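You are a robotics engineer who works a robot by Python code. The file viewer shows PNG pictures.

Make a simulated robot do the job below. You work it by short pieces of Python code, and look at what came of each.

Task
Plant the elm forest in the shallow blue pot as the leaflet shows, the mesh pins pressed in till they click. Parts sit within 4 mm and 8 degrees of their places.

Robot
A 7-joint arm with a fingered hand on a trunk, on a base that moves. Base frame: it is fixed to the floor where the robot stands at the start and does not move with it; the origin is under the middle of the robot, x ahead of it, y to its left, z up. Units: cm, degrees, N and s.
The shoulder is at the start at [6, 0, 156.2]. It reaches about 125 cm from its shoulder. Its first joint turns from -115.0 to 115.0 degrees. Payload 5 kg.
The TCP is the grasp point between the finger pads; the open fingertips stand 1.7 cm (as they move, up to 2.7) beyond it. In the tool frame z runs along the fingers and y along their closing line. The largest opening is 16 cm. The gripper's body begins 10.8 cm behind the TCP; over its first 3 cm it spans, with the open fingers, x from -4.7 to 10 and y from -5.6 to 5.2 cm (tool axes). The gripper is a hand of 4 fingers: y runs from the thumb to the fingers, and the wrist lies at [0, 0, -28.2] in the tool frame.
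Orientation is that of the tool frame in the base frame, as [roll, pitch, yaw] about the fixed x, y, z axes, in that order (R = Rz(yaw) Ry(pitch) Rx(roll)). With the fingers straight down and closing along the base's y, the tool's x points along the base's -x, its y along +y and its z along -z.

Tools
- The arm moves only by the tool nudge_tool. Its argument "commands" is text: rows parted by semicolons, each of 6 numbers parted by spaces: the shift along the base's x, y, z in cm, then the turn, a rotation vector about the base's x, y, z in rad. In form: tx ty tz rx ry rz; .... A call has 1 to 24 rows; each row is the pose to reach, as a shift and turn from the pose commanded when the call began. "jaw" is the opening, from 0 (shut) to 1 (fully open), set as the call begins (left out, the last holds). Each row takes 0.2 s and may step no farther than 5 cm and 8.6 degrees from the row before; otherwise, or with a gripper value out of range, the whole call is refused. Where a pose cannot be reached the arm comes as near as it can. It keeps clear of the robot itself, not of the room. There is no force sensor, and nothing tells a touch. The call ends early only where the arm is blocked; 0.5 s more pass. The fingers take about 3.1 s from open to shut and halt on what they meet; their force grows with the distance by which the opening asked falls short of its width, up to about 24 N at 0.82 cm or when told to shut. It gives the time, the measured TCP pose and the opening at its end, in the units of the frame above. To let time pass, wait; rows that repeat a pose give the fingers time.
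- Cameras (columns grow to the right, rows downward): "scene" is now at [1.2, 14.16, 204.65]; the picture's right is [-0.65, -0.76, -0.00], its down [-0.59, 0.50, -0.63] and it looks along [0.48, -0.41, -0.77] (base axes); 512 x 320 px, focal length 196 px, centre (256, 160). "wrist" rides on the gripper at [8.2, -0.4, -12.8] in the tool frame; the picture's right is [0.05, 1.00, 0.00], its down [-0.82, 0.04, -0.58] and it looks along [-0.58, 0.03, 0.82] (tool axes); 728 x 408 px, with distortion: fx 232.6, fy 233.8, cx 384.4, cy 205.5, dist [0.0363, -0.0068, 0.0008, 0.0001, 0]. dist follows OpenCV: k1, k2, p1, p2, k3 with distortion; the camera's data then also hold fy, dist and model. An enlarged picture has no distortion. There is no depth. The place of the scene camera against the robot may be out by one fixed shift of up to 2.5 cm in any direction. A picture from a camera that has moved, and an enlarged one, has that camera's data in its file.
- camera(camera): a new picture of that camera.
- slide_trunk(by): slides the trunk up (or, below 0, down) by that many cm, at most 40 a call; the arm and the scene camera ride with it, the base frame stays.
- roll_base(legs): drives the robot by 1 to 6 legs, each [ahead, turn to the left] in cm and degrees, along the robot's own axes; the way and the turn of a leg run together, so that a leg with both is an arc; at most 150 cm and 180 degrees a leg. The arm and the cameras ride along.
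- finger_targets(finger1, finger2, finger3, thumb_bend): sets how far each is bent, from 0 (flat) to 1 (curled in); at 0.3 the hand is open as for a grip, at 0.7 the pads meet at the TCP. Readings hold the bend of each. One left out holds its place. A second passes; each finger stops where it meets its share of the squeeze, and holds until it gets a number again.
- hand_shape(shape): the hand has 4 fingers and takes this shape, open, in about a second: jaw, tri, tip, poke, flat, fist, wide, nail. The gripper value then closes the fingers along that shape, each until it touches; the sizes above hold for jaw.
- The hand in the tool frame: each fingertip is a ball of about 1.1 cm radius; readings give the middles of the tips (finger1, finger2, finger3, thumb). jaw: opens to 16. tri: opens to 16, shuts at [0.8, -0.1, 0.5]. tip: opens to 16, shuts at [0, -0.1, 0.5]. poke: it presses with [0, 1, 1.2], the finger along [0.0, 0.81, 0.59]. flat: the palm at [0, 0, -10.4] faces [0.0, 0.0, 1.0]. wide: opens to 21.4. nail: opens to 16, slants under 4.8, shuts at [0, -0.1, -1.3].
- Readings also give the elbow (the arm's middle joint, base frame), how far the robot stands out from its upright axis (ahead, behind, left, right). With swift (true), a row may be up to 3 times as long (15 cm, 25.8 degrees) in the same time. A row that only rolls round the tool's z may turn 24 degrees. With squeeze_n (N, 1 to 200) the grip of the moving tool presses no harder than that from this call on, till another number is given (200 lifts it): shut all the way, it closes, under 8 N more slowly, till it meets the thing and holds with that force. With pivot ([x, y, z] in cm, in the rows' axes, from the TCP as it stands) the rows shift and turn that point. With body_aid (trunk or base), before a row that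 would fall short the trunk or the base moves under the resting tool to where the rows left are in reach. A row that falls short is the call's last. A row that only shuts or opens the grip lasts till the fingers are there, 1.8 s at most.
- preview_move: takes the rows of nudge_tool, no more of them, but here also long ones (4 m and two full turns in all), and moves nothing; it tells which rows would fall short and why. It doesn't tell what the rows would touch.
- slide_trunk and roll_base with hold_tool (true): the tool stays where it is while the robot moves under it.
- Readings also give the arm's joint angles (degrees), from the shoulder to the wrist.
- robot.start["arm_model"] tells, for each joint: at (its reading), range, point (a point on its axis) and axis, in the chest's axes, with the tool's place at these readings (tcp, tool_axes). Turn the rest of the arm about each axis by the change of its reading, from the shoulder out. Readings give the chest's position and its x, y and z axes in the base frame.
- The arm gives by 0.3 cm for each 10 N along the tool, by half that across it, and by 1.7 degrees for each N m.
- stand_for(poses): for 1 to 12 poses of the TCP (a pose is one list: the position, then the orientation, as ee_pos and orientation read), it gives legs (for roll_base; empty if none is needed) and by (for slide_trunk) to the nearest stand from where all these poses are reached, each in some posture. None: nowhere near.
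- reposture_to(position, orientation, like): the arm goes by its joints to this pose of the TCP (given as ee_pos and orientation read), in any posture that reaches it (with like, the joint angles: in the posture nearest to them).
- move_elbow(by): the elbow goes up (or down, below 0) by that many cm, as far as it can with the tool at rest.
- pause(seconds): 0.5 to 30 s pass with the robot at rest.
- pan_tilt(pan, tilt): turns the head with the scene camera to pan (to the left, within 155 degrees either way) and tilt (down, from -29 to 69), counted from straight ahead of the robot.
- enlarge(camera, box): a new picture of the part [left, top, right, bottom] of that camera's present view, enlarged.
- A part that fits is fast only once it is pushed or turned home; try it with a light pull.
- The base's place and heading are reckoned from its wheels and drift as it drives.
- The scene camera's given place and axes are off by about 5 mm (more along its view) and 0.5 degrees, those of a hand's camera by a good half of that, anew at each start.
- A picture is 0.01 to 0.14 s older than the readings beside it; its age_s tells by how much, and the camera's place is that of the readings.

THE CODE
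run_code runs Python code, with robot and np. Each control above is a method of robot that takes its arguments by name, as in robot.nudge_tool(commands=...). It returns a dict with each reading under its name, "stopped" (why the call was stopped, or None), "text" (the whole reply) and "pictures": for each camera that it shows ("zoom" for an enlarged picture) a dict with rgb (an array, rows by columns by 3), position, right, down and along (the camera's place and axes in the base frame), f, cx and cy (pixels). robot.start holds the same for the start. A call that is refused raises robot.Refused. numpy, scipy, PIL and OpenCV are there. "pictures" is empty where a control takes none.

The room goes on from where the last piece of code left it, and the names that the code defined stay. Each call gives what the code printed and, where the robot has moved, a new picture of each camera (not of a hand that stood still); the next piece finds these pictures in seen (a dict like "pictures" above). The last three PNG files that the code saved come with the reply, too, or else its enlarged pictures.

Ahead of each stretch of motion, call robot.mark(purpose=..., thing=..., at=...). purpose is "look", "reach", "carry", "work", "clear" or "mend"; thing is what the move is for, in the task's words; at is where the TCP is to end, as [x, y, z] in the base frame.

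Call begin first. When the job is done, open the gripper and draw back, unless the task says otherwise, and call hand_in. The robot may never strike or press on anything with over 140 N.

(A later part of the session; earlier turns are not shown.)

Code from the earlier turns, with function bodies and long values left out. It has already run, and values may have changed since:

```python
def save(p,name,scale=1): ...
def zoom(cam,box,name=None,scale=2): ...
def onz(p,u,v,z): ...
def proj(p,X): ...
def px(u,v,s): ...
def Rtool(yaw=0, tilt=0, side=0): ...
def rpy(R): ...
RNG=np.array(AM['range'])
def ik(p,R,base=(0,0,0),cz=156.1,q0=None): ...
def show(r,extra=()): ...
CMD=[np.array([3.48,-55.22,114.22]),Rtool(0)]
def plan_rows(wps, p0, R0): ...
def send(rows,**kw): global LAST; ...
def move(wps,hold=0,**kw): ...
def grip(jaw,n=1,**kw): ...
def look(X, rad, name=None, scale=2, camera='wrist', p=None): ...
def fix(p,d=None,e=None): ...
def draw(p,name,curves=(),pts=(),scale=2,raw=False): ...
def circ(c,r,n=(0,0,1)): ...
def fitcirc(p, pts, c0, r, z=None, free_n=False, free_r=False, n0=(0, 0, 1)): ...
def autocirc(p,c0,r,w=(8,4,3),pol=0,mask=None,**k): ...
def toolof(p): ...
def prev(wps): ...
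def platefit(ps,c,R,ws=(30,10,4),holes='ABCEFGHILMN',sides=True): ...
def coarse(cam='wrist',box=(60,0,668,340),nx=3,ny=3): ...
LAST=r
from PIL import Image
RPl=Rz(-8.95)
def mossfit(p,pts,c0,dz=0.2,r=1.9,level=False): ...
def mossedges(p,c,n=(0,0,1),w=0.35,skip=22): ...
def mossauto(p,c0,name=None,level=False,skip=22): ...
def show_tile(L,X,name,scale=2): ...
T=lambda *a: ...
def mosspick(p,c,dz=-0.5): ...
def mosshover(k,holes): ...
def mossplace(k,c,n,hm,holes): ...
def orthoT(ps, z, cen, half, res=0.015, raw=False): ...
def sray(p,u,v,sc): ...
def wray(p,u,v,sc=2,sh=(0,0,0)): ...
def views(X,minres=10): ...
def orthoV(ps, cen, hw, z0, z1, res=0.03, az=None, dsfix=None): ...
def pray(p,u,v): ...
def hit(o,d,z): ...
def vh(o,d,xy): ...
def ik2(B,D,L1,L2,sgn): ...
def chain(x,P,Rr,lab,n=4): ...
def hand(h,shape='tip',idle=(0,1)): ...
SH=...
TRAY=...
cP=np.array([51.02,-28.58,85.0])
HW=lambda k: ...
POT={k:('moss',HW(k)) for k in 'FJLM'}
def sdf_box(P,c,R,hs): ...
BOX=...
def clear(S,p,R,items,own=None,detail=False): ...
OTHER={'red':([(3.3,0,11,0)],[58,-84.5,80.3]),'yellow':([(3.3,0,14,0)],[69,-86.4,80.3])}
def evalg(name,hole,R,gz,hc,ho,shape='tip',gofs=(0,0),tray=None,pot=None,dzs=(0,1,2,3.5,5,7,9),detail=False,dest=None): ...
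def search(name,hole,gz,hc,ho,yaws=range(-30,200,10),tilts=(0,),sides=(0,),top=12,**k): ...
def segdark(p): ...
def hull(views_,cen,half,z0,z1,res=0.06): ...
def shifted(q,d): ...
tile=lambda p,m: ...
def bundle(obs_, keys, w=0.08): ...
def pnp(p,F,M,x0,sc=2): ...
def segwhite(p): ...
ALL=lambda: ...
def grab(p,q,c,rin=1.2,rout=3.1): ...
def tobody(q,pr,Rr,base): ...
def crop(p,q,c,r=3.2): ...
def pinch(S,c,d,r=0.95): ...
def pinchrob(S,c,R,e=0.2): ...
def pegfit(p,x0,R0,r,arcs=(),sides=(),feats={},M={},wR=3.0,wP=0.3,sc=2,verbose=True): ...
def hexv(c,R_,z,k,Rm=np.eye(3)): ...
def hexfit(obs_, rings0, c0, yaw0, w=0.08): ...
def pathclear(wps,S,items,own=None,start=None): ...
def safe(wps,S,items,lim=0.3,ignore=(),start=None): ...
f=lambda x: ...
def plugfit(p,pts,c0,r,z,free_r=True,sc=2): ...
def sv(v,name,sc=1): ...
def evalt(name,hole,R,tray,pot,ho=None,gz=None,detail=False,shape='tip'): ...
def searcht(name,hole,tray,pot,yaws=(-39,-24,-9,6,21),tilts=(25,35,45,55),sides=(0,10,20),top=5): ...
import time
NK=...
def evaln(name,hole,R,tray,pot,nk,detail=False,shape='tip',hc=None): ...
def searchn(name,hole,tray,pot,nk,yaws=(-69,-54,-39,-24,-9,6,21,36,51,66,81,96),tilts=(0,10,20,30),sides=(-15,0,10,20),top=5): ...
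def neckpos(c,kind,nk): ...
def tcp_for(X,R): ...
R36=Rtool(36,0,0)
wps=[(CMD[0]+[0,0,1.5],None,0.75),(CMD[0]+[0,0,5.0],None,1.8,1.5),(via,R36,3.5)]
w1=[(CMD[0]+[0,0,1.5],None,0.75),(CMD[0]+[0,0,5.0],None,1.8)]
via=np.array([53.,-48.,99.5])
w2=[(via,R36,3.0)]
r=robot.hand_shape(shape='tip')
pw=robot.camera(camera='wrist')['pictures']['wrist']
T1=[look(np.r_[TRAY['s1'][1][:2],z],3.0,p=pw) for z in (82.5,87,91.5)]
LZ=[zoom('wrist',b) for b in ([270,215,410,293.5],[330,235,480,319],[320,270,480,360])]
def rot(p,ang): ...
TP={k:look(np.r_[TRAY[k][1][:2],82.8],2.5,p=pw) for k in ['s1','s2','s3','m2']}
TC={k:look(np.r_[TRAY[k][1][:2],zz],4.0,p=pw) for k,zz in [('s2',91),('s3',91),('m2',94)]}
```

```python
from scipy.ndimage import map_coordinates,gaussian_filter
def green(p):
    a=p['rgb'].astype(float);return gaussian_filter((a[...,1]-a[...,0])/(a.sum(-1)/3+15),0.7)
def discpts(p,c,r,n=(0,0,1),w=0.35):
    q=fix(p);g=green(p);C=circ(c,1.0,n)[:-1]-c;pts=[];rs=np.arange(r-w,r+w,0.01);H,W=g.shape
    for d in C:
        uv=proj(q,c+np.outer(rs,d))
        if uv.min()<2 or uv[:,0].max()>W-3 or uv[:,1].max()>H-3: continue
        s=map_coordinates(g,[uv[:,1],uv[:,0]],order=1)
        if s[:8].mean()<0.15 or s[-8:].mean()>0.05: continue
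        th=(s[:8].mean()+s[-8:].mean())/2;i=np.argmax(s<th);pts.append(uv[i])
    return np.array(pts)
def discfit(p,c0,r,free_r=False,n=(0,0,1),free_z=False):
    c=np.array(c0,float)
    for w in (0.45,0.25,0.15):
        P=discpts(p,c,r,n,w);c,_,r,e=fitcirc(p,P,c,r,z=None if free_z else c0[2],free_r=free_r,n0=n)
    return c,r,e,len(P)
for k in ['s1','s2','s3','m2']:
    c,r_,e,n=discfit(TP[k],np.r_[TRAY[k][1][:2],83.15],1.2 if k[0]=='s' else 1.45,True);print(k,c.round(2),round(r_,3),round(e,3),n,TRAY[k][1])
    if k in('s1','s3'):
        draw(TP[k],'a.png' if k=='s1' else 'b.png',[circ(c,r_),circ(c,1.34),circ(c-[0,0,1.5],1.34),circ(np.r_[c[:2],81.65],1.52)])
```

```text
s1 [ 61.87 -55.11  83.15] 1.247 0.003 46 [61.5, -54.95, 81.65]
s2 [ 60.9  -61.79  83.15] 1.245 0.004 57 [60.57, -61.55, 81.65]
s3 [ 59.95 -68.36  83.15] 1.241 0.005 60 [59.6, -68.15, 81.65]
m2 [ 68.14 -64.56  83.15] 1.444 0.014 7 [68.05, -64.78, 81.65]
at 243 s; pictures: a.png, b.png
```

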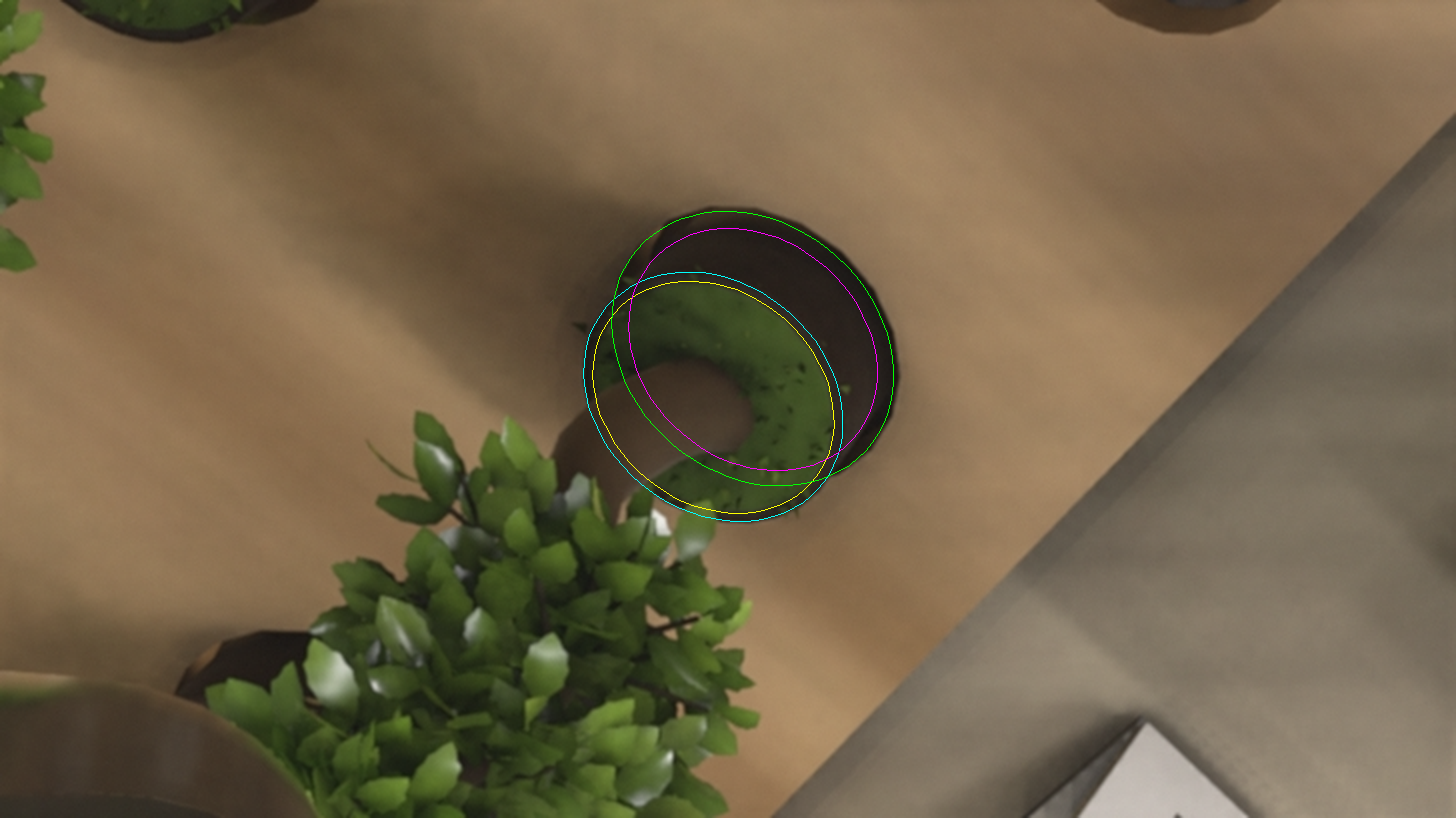

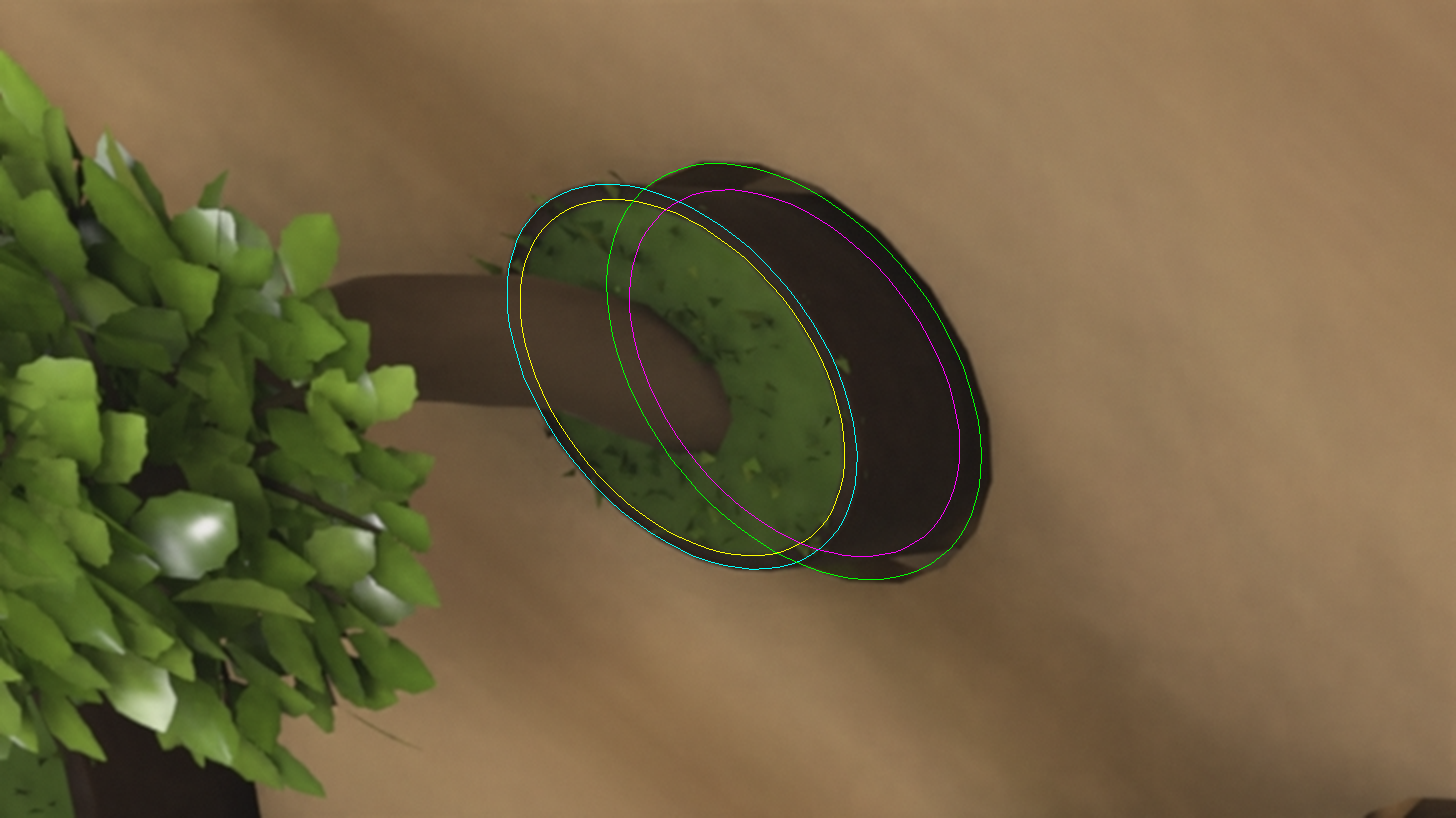

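```python
PV=coarse('wrist',(365,10,610,290),2,4)
c1,R1=platefit(PV,cP,RPl,ws=(30,10,4),holes='ABDEI');print('stance off',(c1-cP).round(2))
def safe_closing(wps,g0,g1,items,lim=0.6,shape='tip'):
    rows=plan_rows(wps,*CMD);w=9
    for i,(p,R) in enumerate(rows):
        for g in (max(g1,g0-4.5*0.2*max(i-1,0)),max(g1,g0-7*0.2*(i+1))):
            c_=clear(hand(g/2,shape,(0,)),p,R,items,None,True)[0]
            if c_[0]<w: w=c_[0];wi=(i,g,c_)
    print(len(rows),'rows, worst',w,wi);assert w>=lim
c=np.array([61.7,-55.03,81.65])
G=tcp_for(neckpos(c,'small',0),R36);print(G)
wps=[(G+[-2.5,2.0,8.0],None,0.95,2.0),(G+[0,0,5.3],None,0.95)]
safe_closing(wps,16,4.6,ALL())
r=move(wps,jaw=0.29)
pw=robot.camera(camera='wrist')['pictures']['wrist']
p=look(np.r_[c[:2],83.15],2.5,p=pw);cc,r_,e,n=discfit(p,np.r_[c[:2],83.15],1.245);print(cc.round(2),r_,e,n)
draw(p,'a.png',[circ(cc,r_),circ(np.r_[cc[:2],81.65],1.52)])
p2=look(np.r_[c[:2],91],4.0,'b.png',p=pw)
```

```text
plate [ 51.331 -28.559  85.102] rpy [ 0.16 -0.2  -8.98] n 313 med 0.006 inl 0.96
stance off [0.31 0.02 0.1 ]
[ 61.67094976 -54.53327415  91.03      ]
13 rows, worst 1.9 (12, 4.6, (1.9, 's1', 1))
t 246.0 pos [61.63, -54.57, 96.25] ori [-179.9, 0.2, -144.1] gap 4.56 stopped None
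 tips [[2.99, 12.11, -1.16], [-0.02, 3.32, 0.6], [-3.01, 12.0, -1.05], [0.03, -3.58, 0.42]] bend [0.03, 0.59, 0.04, 0.59] q [19.8, 63.2, -41.4, 82.1, -132.1, -53.0, -20.8] chest [-0.08, 0.01, 130.21]
 cmd [ 61.67 -54.53  96.33] err [-0.04 -0.04 -0.08] [ 0.04 -0.22 -0.1 ]
[ 61.44 -55.05  83.15] 1.245 0.00429031934157198 35
at 246 s; pictures: scene, wrist, a.png, b.png
```

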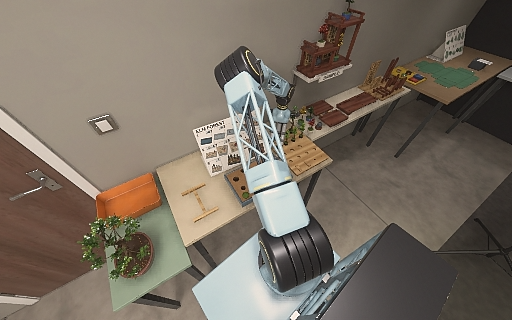

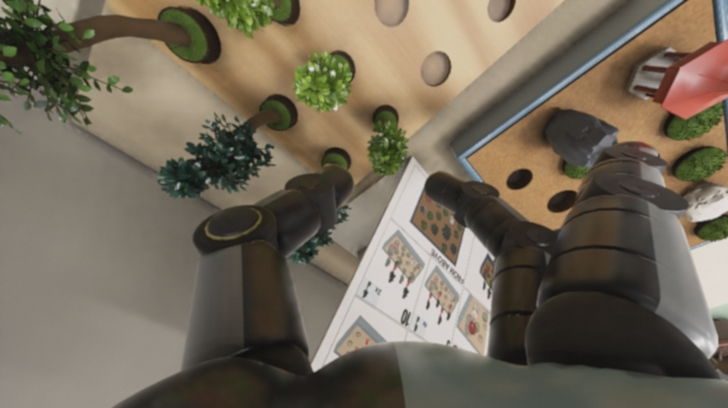

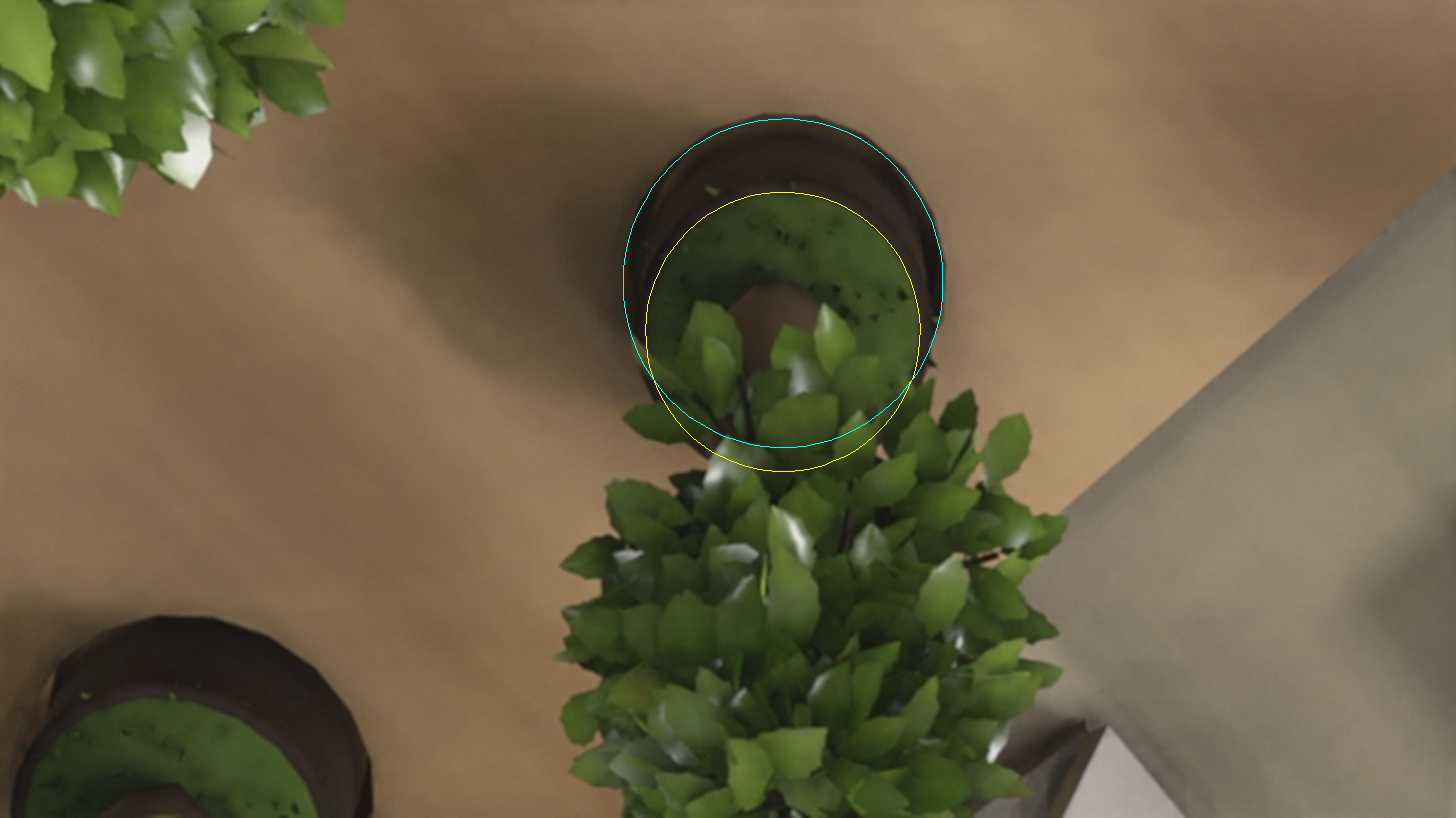

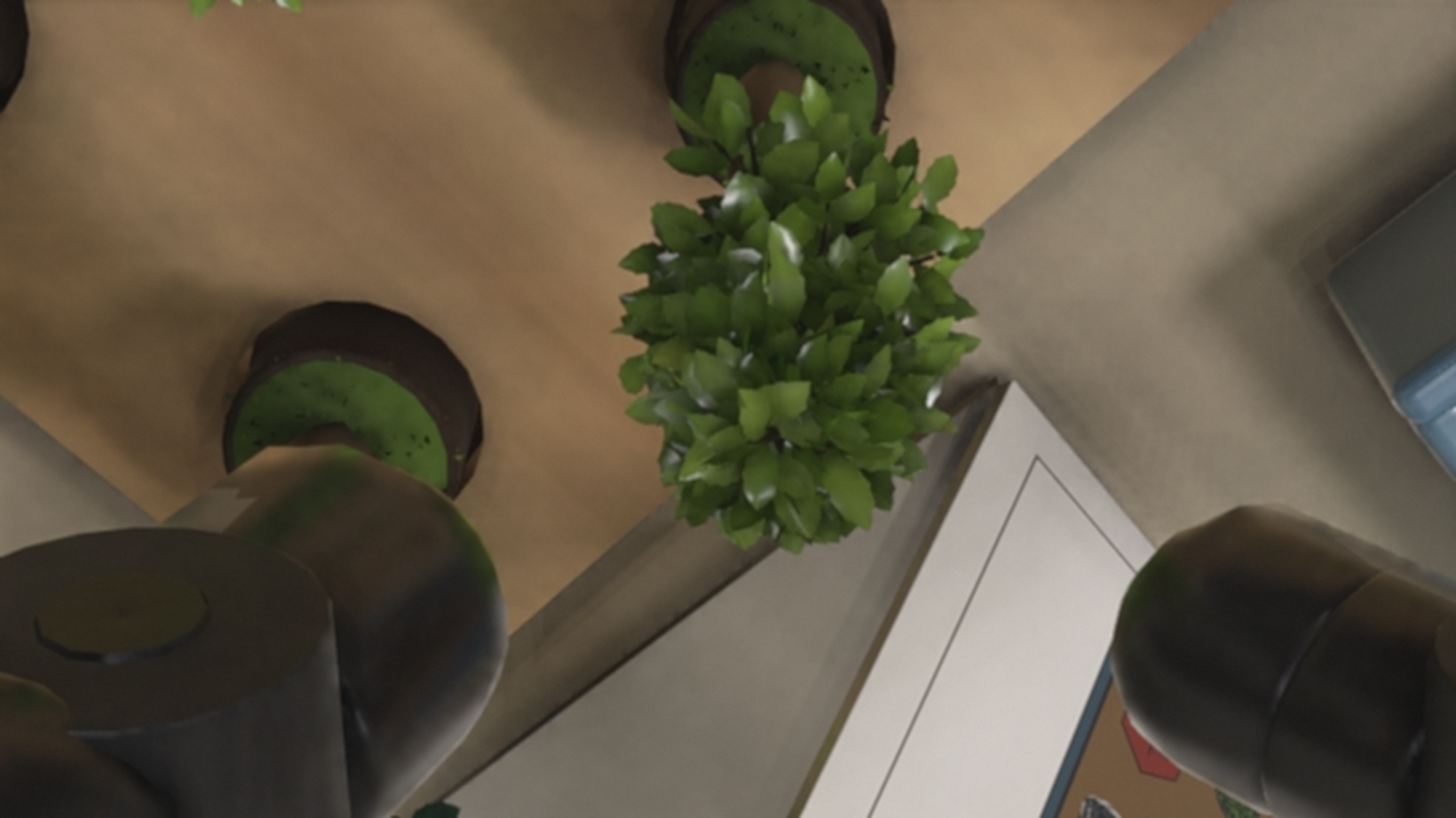

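```python
TV2=coarse('wrist',(0,0,364,260),3,3)
for k in ['m1','m2','big']:
    pp=look(np.r_[TRAY[k][1][:2],83.15],3.0,p=pw);TP[k+'b']=pp
    try: print(k,discfit(pp,np.r_[TRAY[k][1][:2],83.15],{'m':1.5,'b':1.82}[k[0]],True))
    except Exception as ex: print(k,ex)
X=neckpos(np.r_[cc[:2],81.65],'small',0)
tp,Rt=toolof(pw);cur=tp+Rt@[0,-0.15,0.48]
G=CMD[0]+(X-cur);print(G,X-cur)
B={k:v for k,v in ALL().items() if k!='s1'}
wps=[(G+[0,0,3.0],None,1.3),(G,None,1.0)]
safe(wps,hand(2.3,'tip',(0,)),B,0.8)
r=move(wps)
pw0=robot.camera(camera='wrist')['pictures']['wrist']
q0=look(np.r_[cc[:2],87.5],5.0,'a.png',p=pw0)
d0=look(cc,2.5,p=pw0);print(discfit(d0,cc,1.245))
```

```text
m1 (array([ 69.17920122, -56.73759542,  83.15      ]), np.float64(1.5071644088075422), np.float64(0.0033448116127510197), 38)
m2 (array([ 68.13697226, -64.60763897,  83.15      ]), np.float64(1.508334454227241), np.float64(0.00630226281787305), 59)
big (array([ 66.84975469, -73.52183711,  83.15      ]), np.float64(1.8178965482602456), np.float64(0.00707940476462765), 61)
[ 61.54922068 -54.54144527  91.20841417] [-0.12172908 -0.00817112 -5.12158583]
5 rows [('m1', (1.4, 1, 4)), ('m2', (1.48, 1, 4)), ('s2', (1.78, 1, 4)), ('G', (2.18, 3, 4))]
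t 247.6 pos [61.59, -54.55, 91.34] ori [-179.9, 0.3, -144.1] gap 4.58 stopped None
 tips [[3.0, 12.38, -1.48], [0.07, 3.44, 0.65], [-3.01, 12.0, -1.05], [0.03, -3.58, 0.42]] bend [0.02, 0.59, 0.04, 0.59] q [21.1, 66.6, -39.0, 81.3, -130.6, -49.8, -21.7] chest [-0.1, 0.01, 130.21]
 cmd [ 61.55 -54.54  91.21] err [ 0.04 -0.01  0.13] [ 0.1 -0.3 -0.1]
(array([ 61.49769231, -55.16759089,  83.15      ]), 1.245, np.float64(0.006590117875020285), 53)
at 248 s; pictures: scene, wrist, a.png
```

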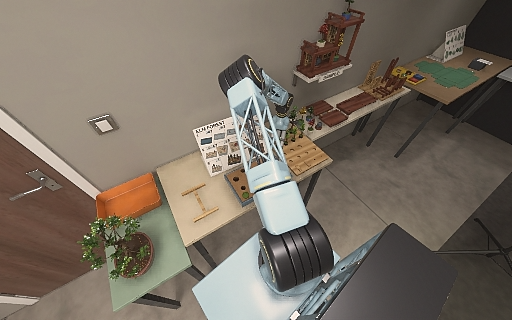

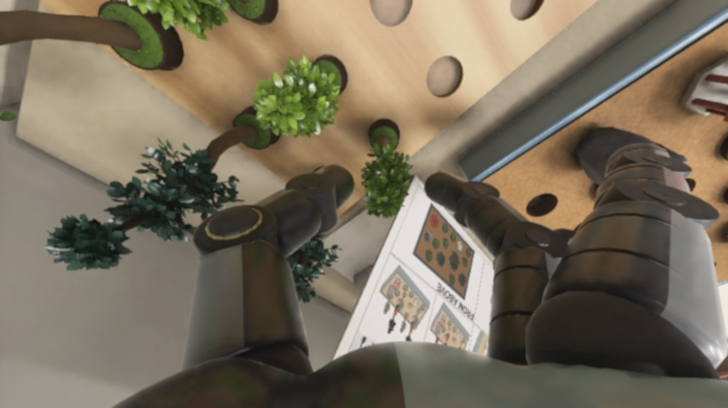

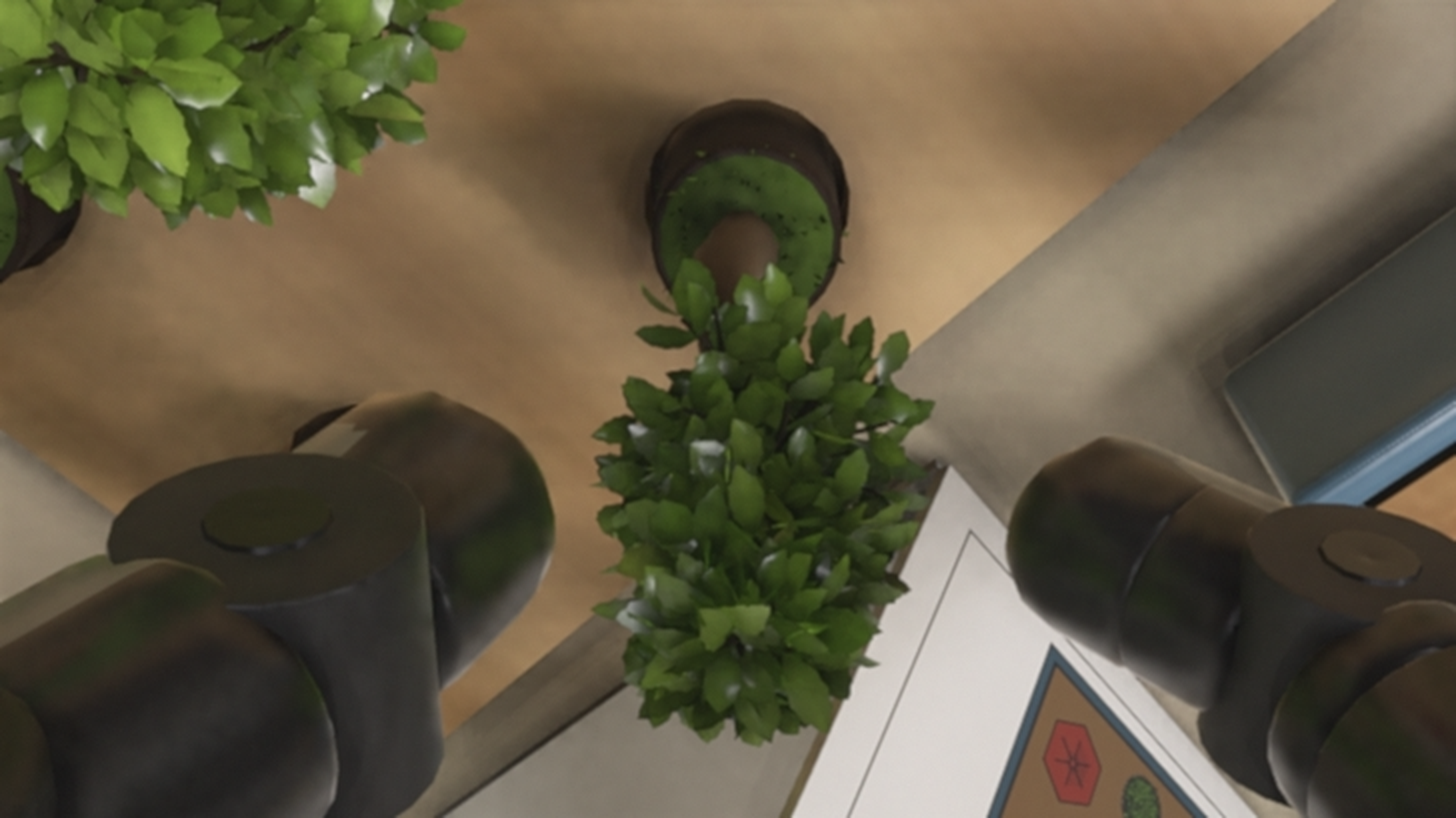

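```python
c2,_,e,n=discfit(d0,cc,1.245,free_z=True);print(c2.round(2),e,n)
tp,Rt=toolof(pw0);cur=tp+Rt@[0,-0.1,0.52];print('tool',tp.round(2),'pinch',cur.round(2))
for zz in (83.15,c2[2]):
    c3=discfit(d0,np.r_[cc[:2],zz],1.245)[0]
    X=neckpos(c3-[0,0,1.5],'small',0);print('neck in tool',(Rt.T@(X-cur)).round(2))
hc,_,hr,e=autocirc(d0,np.r_[c2[:2],81.65],1.52,z=81.65,pol=1,free_r=True,mask=lambda D:(D@Rt[:,0])>-0.3);print(hc.round(2),hr,e)
```

```text
[ 61.52 -55.15  83.07] 0.0037344198116595617 53
tool [ 61.42 -54.63  91.21] pinch [ 61.48 -54.71  90.69]
neck in tool [-0.01 -0.11  0.14]
neck in tool [-0.03 -0.11  0.22]
[ 61.47 -55.2   81.65] 1.5358688845355328 0.004309713987951325
at 248 s; pictures: none, as the robot has not moved
```

```python
G=CMD[0]+Rt@[0,-0.08,0.17]
r=send([(G,CMD[1])]*4,jaw=0.0,squeeze_n=5)
pw1=robot.camera(camera='wrist')['pictures']['wrist']
q1=look(np.r_[cc[:2],87.5],5.0,'a.png',p=pw1)
```

```text
t 248.9 pos [61.62, -54.59, 90.97] ori [-179.9, 0.3, -144.1] gap 2.1 stopped None
 tips [[3.0, 12.01, -1.09], [-0.02, 2.02, 0.61], [-3.03, 11.69, -0.84], [-0.03, -2.19, 0.32]] bend [0.06, 0.65, 0.07, 0.65] q [21.2, 66.9, -38.9, 81.0, -130.6, -49.8, -21.6] chest [-0.08, 0.01, 130.2]
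 cmd [ 61.6  -54.61  91.04] err [ 0.02  0.02 -0.07] [ 0.1 -0.3 -0.1]
at 249 s; pictures: scene, wrist, a.png
```

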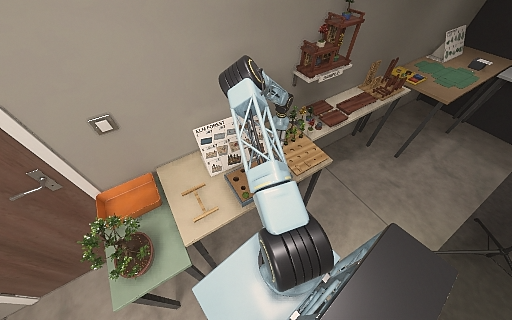

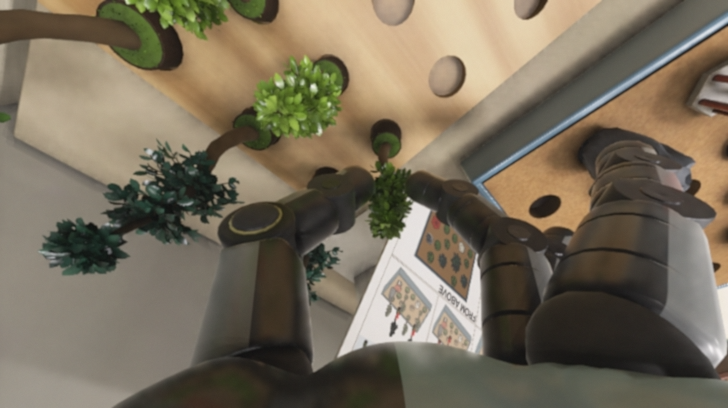

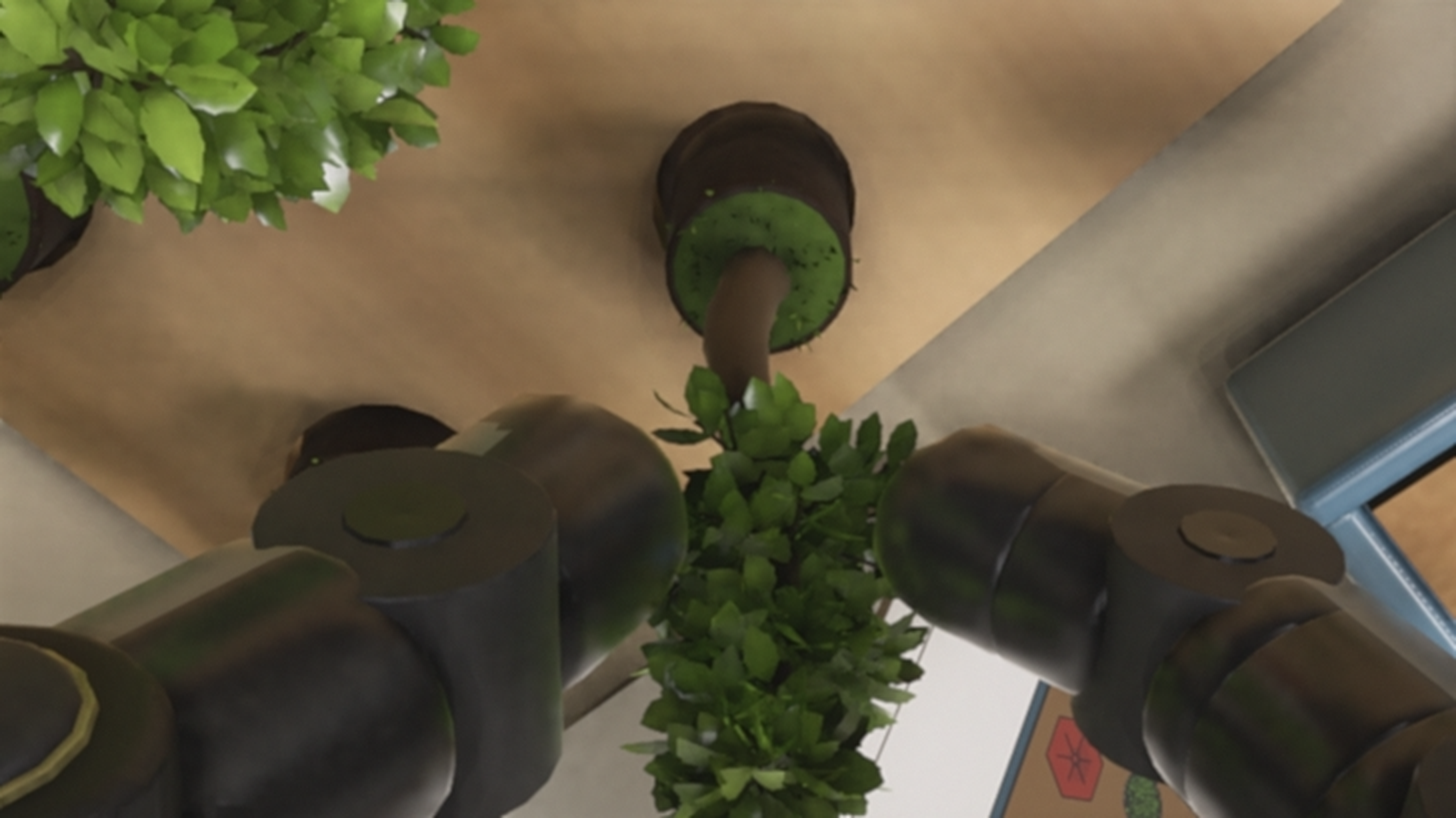

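```python
z=robot.camera(camera='wrist');pw2=z['pictures']['wrist'];print({k:z[k] for k in z if k in('time','finger_gap','fingertips','bend','ee_pos')})
q2=look(np.r_[cc[:2],87.5],5.0,'a.png',p=pw2)
d2=look(cc,2.5,'b.png',p=pw2)
print(discfit(d2,cc+[0.3,0.3,0],1.245,free_z=True))
sc=look([61.5,-55,88],8,'c.png',3,camera='scene')
```

```text
{}
(array([ 61.81167016, -54.66296882,  82.93988012]), 1.245, np.float64(0.010955981687323924), 52)
at 249 s; pictures: a.png, b.png, c.png
```

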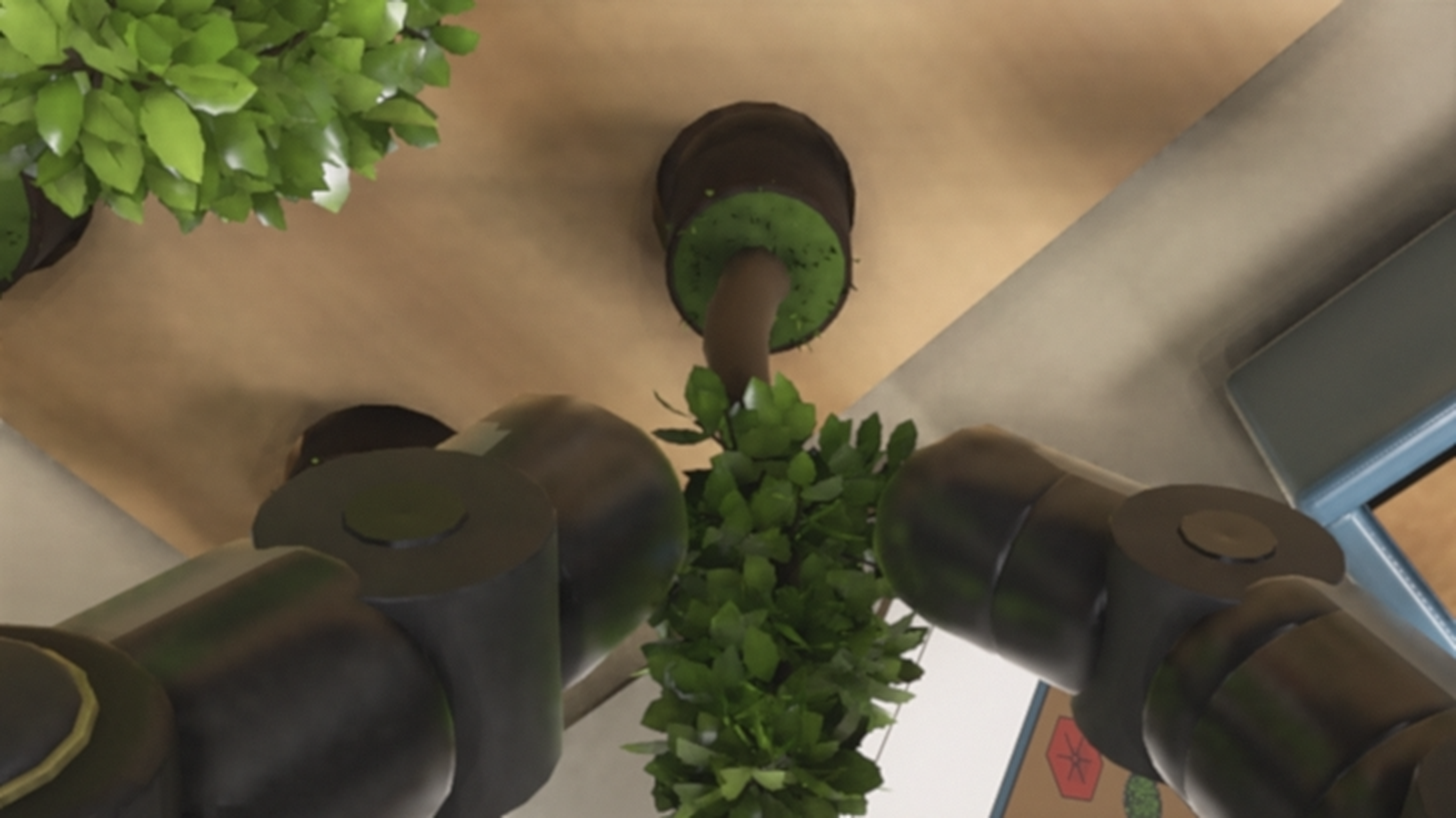

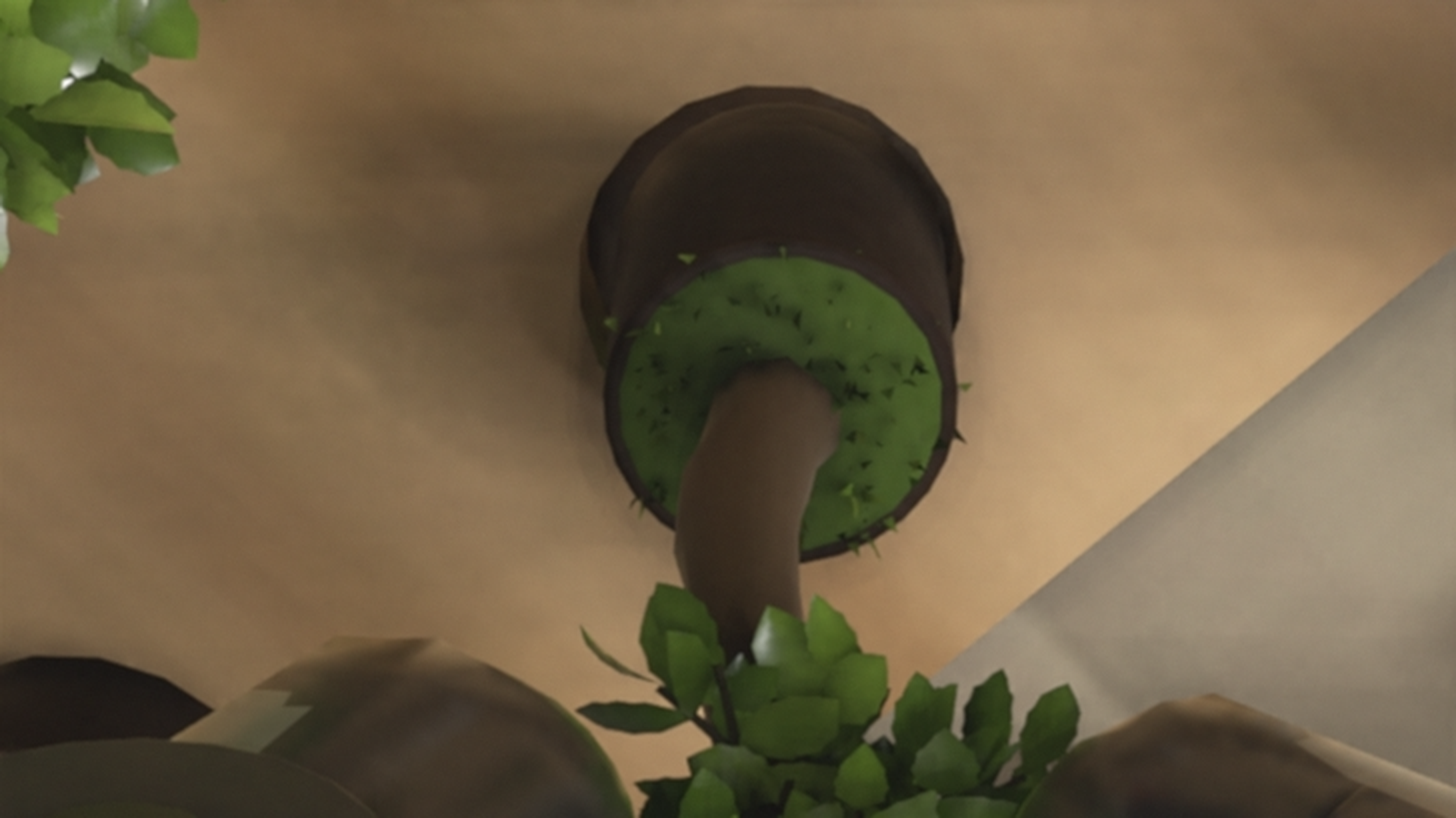

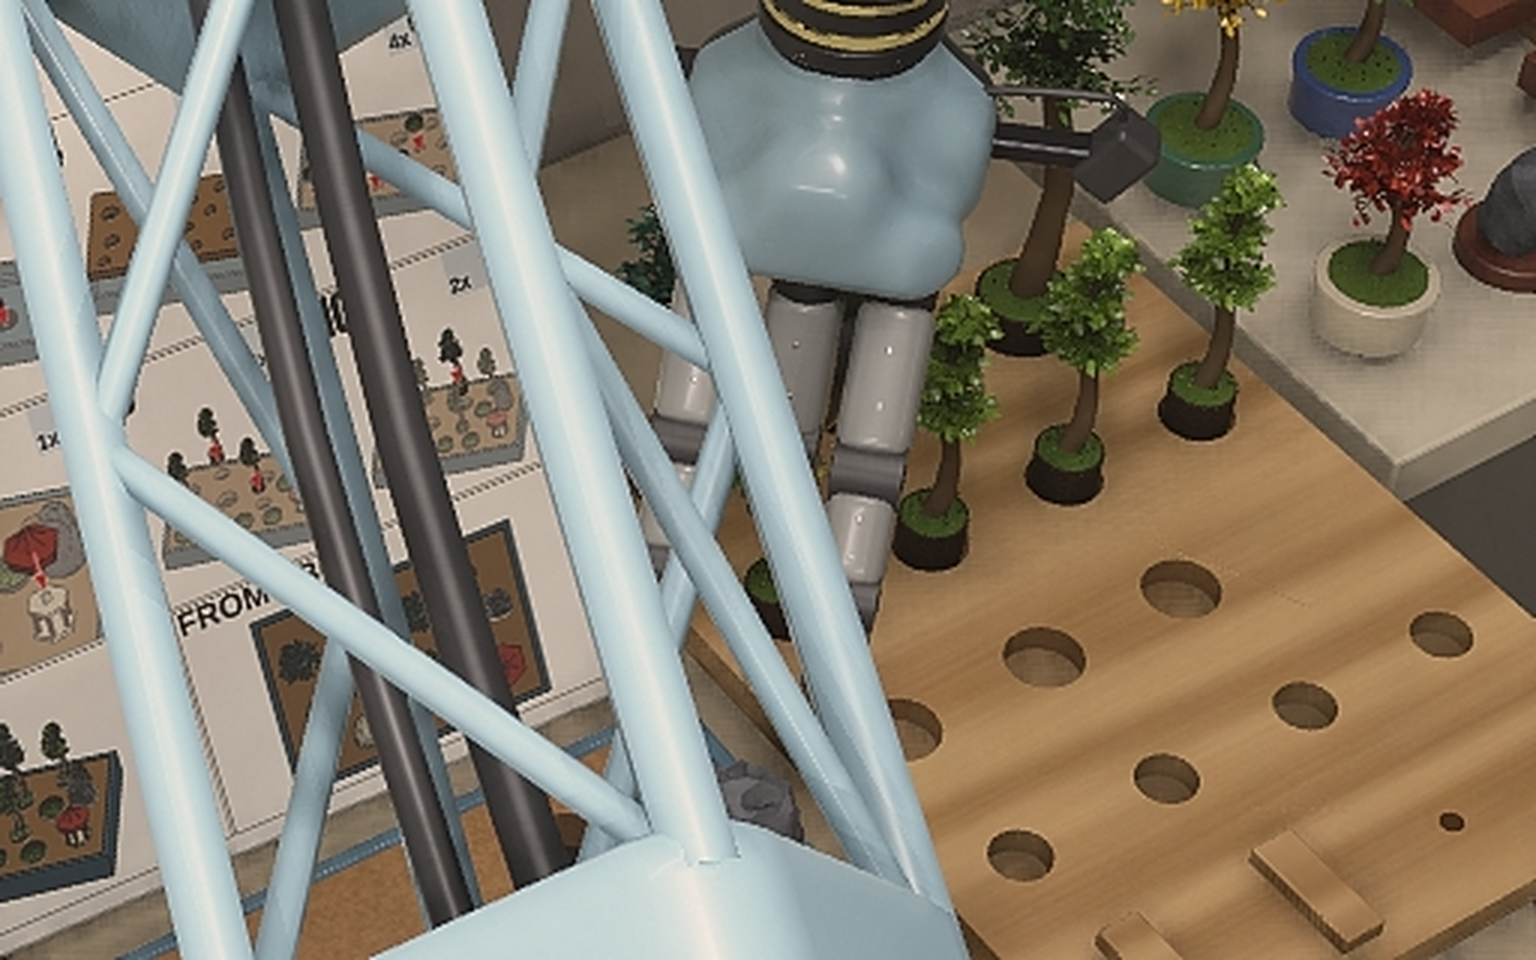

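```python
F0={'top':(735,625),'lowL':(655,335),'lowR':(895,345),'mid':(745,497)}
F2={'top':(750,778),'lowL':(675,436),'lowR':(903,433),'mid':(760,657)}
Z={'top':93.8,'lowL':88.9,'lowR':89.3,'mid':91.8}
tp,Rt=toolof(pw2)
for k in F0:
    a=onz(fix(q0),*px(*F0[k],2),Z[k]);b=onz(fix(q2),*px(*F2[k],2),Z[k]-0.1);print(k,a.round(2),'moved (tool axes)',(Rt.T@(b-a)).round(2),'deg',np.degrees(np.linalg.norm((b-a)[:2])/(Z[k]-80.45)).round(1))
print('tips',LAST['fingertips'])
```

```text
top [ 60.95 -55.64  93.8 ] moved (tool axes) [-1.67  0.2   0.11] deg 7.2
lowL [ 61.21 -56.6   88.9 ] moved (tool axes) [-1.23  0.23  0.1 ] deg 8.5
lowR [ 59.59 -54.66  89.3 ] moved (tool axes) [-1.05  0.2   0.1 ] deg 7.0
mid [ 60.86 -55.62  91.8 ] moved (tool axes) [-1.86  0.23  0.11] deg 9.5
tips [[3.0, 12.01, -1.09], [-0.02, 2.02, 0.61], [-3.03, 11.69, -0.84], [-0.03, -2.19, 0.32]]
at 249 s; pictures: none, as the robot has not moved
```

```python
def pad(zc,rx,rz,ob): 
    return [(rx,zc-0.35*rz,zc+0.35*rz,ob),(rx*0.85,zc-0.72*rz,zc+0.72*rz,ob),(rx*0.55,zc-rz,zc+rz,ob)]
PADS={'small':[(7.8,1.75,0.85,0.25),(9.7,1.5,0.7,0.5),(11.5,1.15,0.7,0.05)],
      'medium':[(10.15,2.35,1.1,0.4),(12.85,2.0,0.9,0.55),(15.45,1.3,0.8,0.1)],
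      'large':[(13.25,3.1,1.4,0.7),(16.95,2.6,1.15,0.9),(20.6,1.8,1.1,0.2)]}
TK={'small':([1.5,2.5,3.85,5,6,6.8,8,9],[0,-0.3,-0.47,-0.38,-0.15,0.05,0.3,0.38],[0.5,0.46,0.42,0.39,0.36,0.33,0.3,0.27]),
    'medium':([1.5,3.2,5.1,6.7,8,8.9,10.5,11.6],[0,-0.35,-0.5,-0.38,-0.1,0.1,0.5,0.6],[0.6,0.55,0.5,0.46,0.43,0.4,0.35,0.3]),
    'large':([1.5,3.8,6.3,8.3,10,11.6,13.5,15],[0,-0.5,-0.8,-0.7,-0.3,0.15,0.6,0.75],[0.72,0.66,0.6,0.56,0.5,0.46,0.4,0.35])}
PLR={'small':1.35,'medium':1.63,'large':1.98}
for k in PADS:
    z,o,rr=TK[k];zs=np.arange(1.5,z[-1],1.0)
    SH[k]=[(PLR[k],0,1.55,0)]+[(np.interp(a+0.5,z,rr),a,a+1,np.interp(a+0.5,z,o)) for a in zs]+sum([pad(*q) for q in PADS[k]],[])
def cyls(items):
    o=[]
    for k,(kind,c) in items.items():
        for r,z0,z1,ob in (SH[kind] if isinstance(kind,str) else kind): o.append(np.r_[np.array(c)[:2]+ob*RPl[:2,1],r,c[2]+z0,c[2]+z1])
    return np.array(o)
def fclear(S,ps,R,C,boxes=True):
    P=(np.atleast_2d(ps)[:,None,:]+(S[:,:3]@R.T)[None]).reshape(-1,3);rad=np.tile(S[:,3],len(P)//len(S))
    dr=np.hypot(P[:,0,None]-C[:,0],P[:,1,None]-C[:,1])-C[:,2];dz=np.maximum(C[:,3]-P[:,2,None],P[:,2,None]-C[:,4])
    m=(np.hypot(np.maximum(dr,0),np.maximum(dz,0))+np.minimum(np.maximum(dr,dz),0)).min(1)
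    if boxes:
        for b in BOX.values(): m=np.minimum(m,sdf_box(P,*b))
    return float((m-rad).min())
from functools import lru_cache
@lru_cache(None)
def H_(h,idle): return hand(h,'tip',idle)
def near(items,c,d=22): return {k:v for k,v in items.items() if np.linalg.norm(np.array(v[1])[:2]-np.array(c)[:2])<d}
def side_eval(kind,c,R,gz,C,hos=(0.8,)):
    z,o,rr=TK[kind];ob=np.interp(gz,z,o);rt=round(float(np.interp(gz,z,rr)),2)
    g=np.array(c)+np.r_[ob*RPl[:2,1],gz]-R@[0,-0.12,0.5]
    Sc=H_(rt,(0,1));Co=cyls({'o':(kind,c)});Cp=Co[-9:]
    a=fclear(Sc,g+np.outer([0,2],[0,0,1]),R,C)
    own=fclear(Sc,g,R,np.vstack([Cp,Co[:1]]),False)
    if min(a,own)<-0.3: return a,own,-9,0,0
    h=R[:,0].copy();h[2]=0;h/=np.linalg.norm(h);best=(-9,0,0)
    for ho in hos:
        So=H_(round(rt+ho,2),(0,))
        for el in (0,20,40,60,90):
            u=h*np.cos(np.radians(el))+np.array([0,0,np.sin(np.radians(el))])
            m=fclear(So,g+np.outer([0,1.3,2.6,4,6],u),R,np.vstack([C,Cp]))
            if m>best[0]+0.02: best=(m,el,ho)
    return (a,own)+best
def search2(name,hole,tray,pot,gzs,yaws=range(-69,110,15),tilts=(0,15,30,45,60),sides=(0,),top=4):
    kind,c=tray[name];d=HW(hole)-[0,0,0.6];B={k:v for k,v in {**tray,**pot,**OTHER}.items() if k!=name}
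    C1,C2=cyls(near(B,c)),cyls(near(B,d));o=[]
    for y in yaws:
        for t in tilts:
            for s in sides:
                R=Rtool(y,t,s)
                for gz in gzs:
                    a=side_eval(kind,c,R,gz,C1)
                    if min(a[:3])<-0.3: continue
                    b=side_eval(kind,d,R,gz,C2)
                    o.append((round(min(a[:3]+b[:3]),2),y,t,s,gz,np.round(a,2).tolist(),np.round(b,2).tolist()))
    o.sort(reverse=True)
    for x in o[:top]: print('  ',x)
    return o
t0=time.time()
tr=dict(TRAY);po=dict(POT)
for name,hole in [('s1','A'),('s2','B'),('s3','I'),('s4','H'),('m1','D'),('m2','C'),('big','E')]:
    print(name,hole)
    o=search2(name,hole,tr,po,{'small':(4,5),'medium':(5.1,6.7),'large':(6.5,8.3,9.5)}[tr[name][0]])
    po[hole]=(tr[name][0],HW(hole)-[0,0,0.6]);del tr[name]
print(time.time()-t0)
```

```text
s1 A
   (-0.03, 66, 30, 0, 5, [0.56, 0.23, -0.03, 60.0, 0.8], [0.82, 0.23, 0.82, 0.0, 0.8])
   (-0.04, 66, 15, 0, 5, [0.26, -0.04, -0.0, 60.0, 0.8], [1.54, -0.04, 0.63, 0.0, 0.8])
   (-0.19, 66, 15, 0, 4, [0.32, 0.49, -0.19, 60.0, 0.8], [0.74, 0.49, 0.74, 0.0, 0.8])
s2 B
   (-0.59, -24, 15, 0, 5, [-0.18, -0.05, -0.24, 0.0, 0.8], [0.56, -0.05, -0.59, 60.0, 0.8])
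   (-0.6, -24, 30, 0, 5, [0.03, 0.1, 0.03, 0.0, 0.8], [-0.24, 0.1, -0.6, 60.0, 0.8])
   (-9, 66, 30, 0, 5, [0.42, 0.23, -0.0, 60.0, 0.8], [-0.97, 0.23, -9.0, 0.0, 0.0])
   (-9, -9, 60, 0, 5, [0.74, 0.64, 0.46, 0.0, 0.8], [-1.04, 0.64, -9.0, 0.0, 0.0])
s3 I
   (0.35, -24, 45, 0, 5, [0.65, 0.35, 0.81, 0.0, 0.8], [0.7, 0.35, 0.81, 0.0, 0.8])
   (0.19, -24, 30, 0, 4, [0.19, 0.63, 0.52, 0.0, 0.8], [0.65, 0.63, 1.29, 20.0, 0.8])
   (0.0, -24, 30, 0, 5, [0.0, 0.1, 0.48, 0.0, 0.8], [1.3, 0.1, 0.66, 0.0, 0.8])
   (-0.12, -24, 60, 0, 5, [1.41, 0.63, 0.99, 0.0, 0.8], [-0.12, 0.63, 0.43, 20.0, 0.8])
s4 H
   (0.85, -9, 45, 0, 4, [1.02, 1.16, 0.96, 0.0, 0.8], [1.38, 1.16, 0.85, 40.0, 0.8])
   (0.64, -9, 60, 0, 5, [1.48, 0.64, 0.99, 0.0, 0.8], [1.74, 0.64, 0.81, 20.0, 0.8])
   (0.63, -24, 60, 0, 5, [1.32, 0.63, 0.99, 0.0, 0.8], [1.81, 0.63, 0.99, 0.0, 0.8])
   (0.49, 66, 15, 0, 4, [2.16, 0.49, 0.68, 60.0, 0.8], [1.88, 0.49, 1.13, 40.0, 0.8])
m1 D
   (-9, 66, 15, 0, 6.7, [0.03, -0.19, 0.03, 60.0, 0.8], [-0.35, -0.19, -9.0, 0.0, 0.0])
   (-9, 51, 0, 0, 6.7, [2.2, -0.27, -0.17, 60.0, 0.8], [-0.86, -0.27, -9.0, 0.0, 0.0])
m2 C
   (0.26, -9, 60, 0, 5.1, [1.06, 2.14, 1.1, 0.0, 0.8], [0.26, 2.14, 0.26, 0.0, 0.8])
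   (0.13, -9, 45, 0, 5.1, [0.58, 1.44, 1.11, 0.0, 0.8], [0.13, 1.44, 0.13, 0.0, 0.8])
   (0.1, -9, 60, 0, 6.7, [0.94, 0.81, 0.97, 0.0, 0.8], [1.12, 0.81, 0.1, 20.0, 0.8])
   (0.01, -9, 45, 0, 6.7, [0.01, 0.41, 0.75, 0.0, 0.8], [1.42, 0.41, 0.12, 20.0, 0.8])
big E
   (-0.23, 96, 30, 0, 8.3, [0.36, 0.61, 0.22, 40.0, 0.8], [-0.23, 0.61, -0.23, 60.0, 0.8])
   (-0.28, 21, 45, 0, 9.5, [2.16, 0.18, 0.62, 0.0, 0.8], [-0.28, 0.18, 0.02, 40.0, 0.8])
   (-0.32, 81, 30, 0, 9.5, [3.05, -0.14, 0.31, 20.0, 0.8], [0.3, -0.14, -0.32, 60.0, 0.8])
   (-9, 81, 45, 0, 9.5, [0.68, 0.35, 0.53, 40.0, 0.8], [-1.8, 0.35, -9.0, 0.0, 0.0])
3.3539435863494873
at 249 s; pictures: none, as the robot has not moved
```

```python
robot.mark(purpose='mend',thing='small tree',at=[61.5,-55.0,93.5])
r=grip(0.29,n=4)
pw3=robot.camera(camera='wrist')['pictures']['wrist']
q3=look(np.r_[cc[:2],87.5],5.0,'a.png',p=pw3)
d3=look(cc,2.5,p=pw3)
print(discfit(d3,cc,1.245,free_z=True))
```

```text
t 251.0 pos [61.62, -54.59, 90.98] ori [-179.9, 0.3, -144.1] gap 4.73 stopped None
 tips [[3.02, 12.56, -1.55], [0.04, 3.29, 0.59], [-2.98, 12.28, -1.34], [0.03, -3.6, 0.42]] bend [0.02, 0.59, 0.03, 0.58] q [21.2, 66.9, -38.9, 81.0, -130.6, -49.8, -21.6] chest [-0.09, 0.01, 130.2]
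 cmd [ 61.6  -54.61  91.04] err [ 0.02  0.02 -0.06] [ 0.1 -0.3 -0.1]
(array([ 61.62040693, -54.9977203 ,  82.98951418]), 1.245, np.float64(0.0036530206807183774), 53)
at 251 s; pictures: scene, wrist, a.png
```

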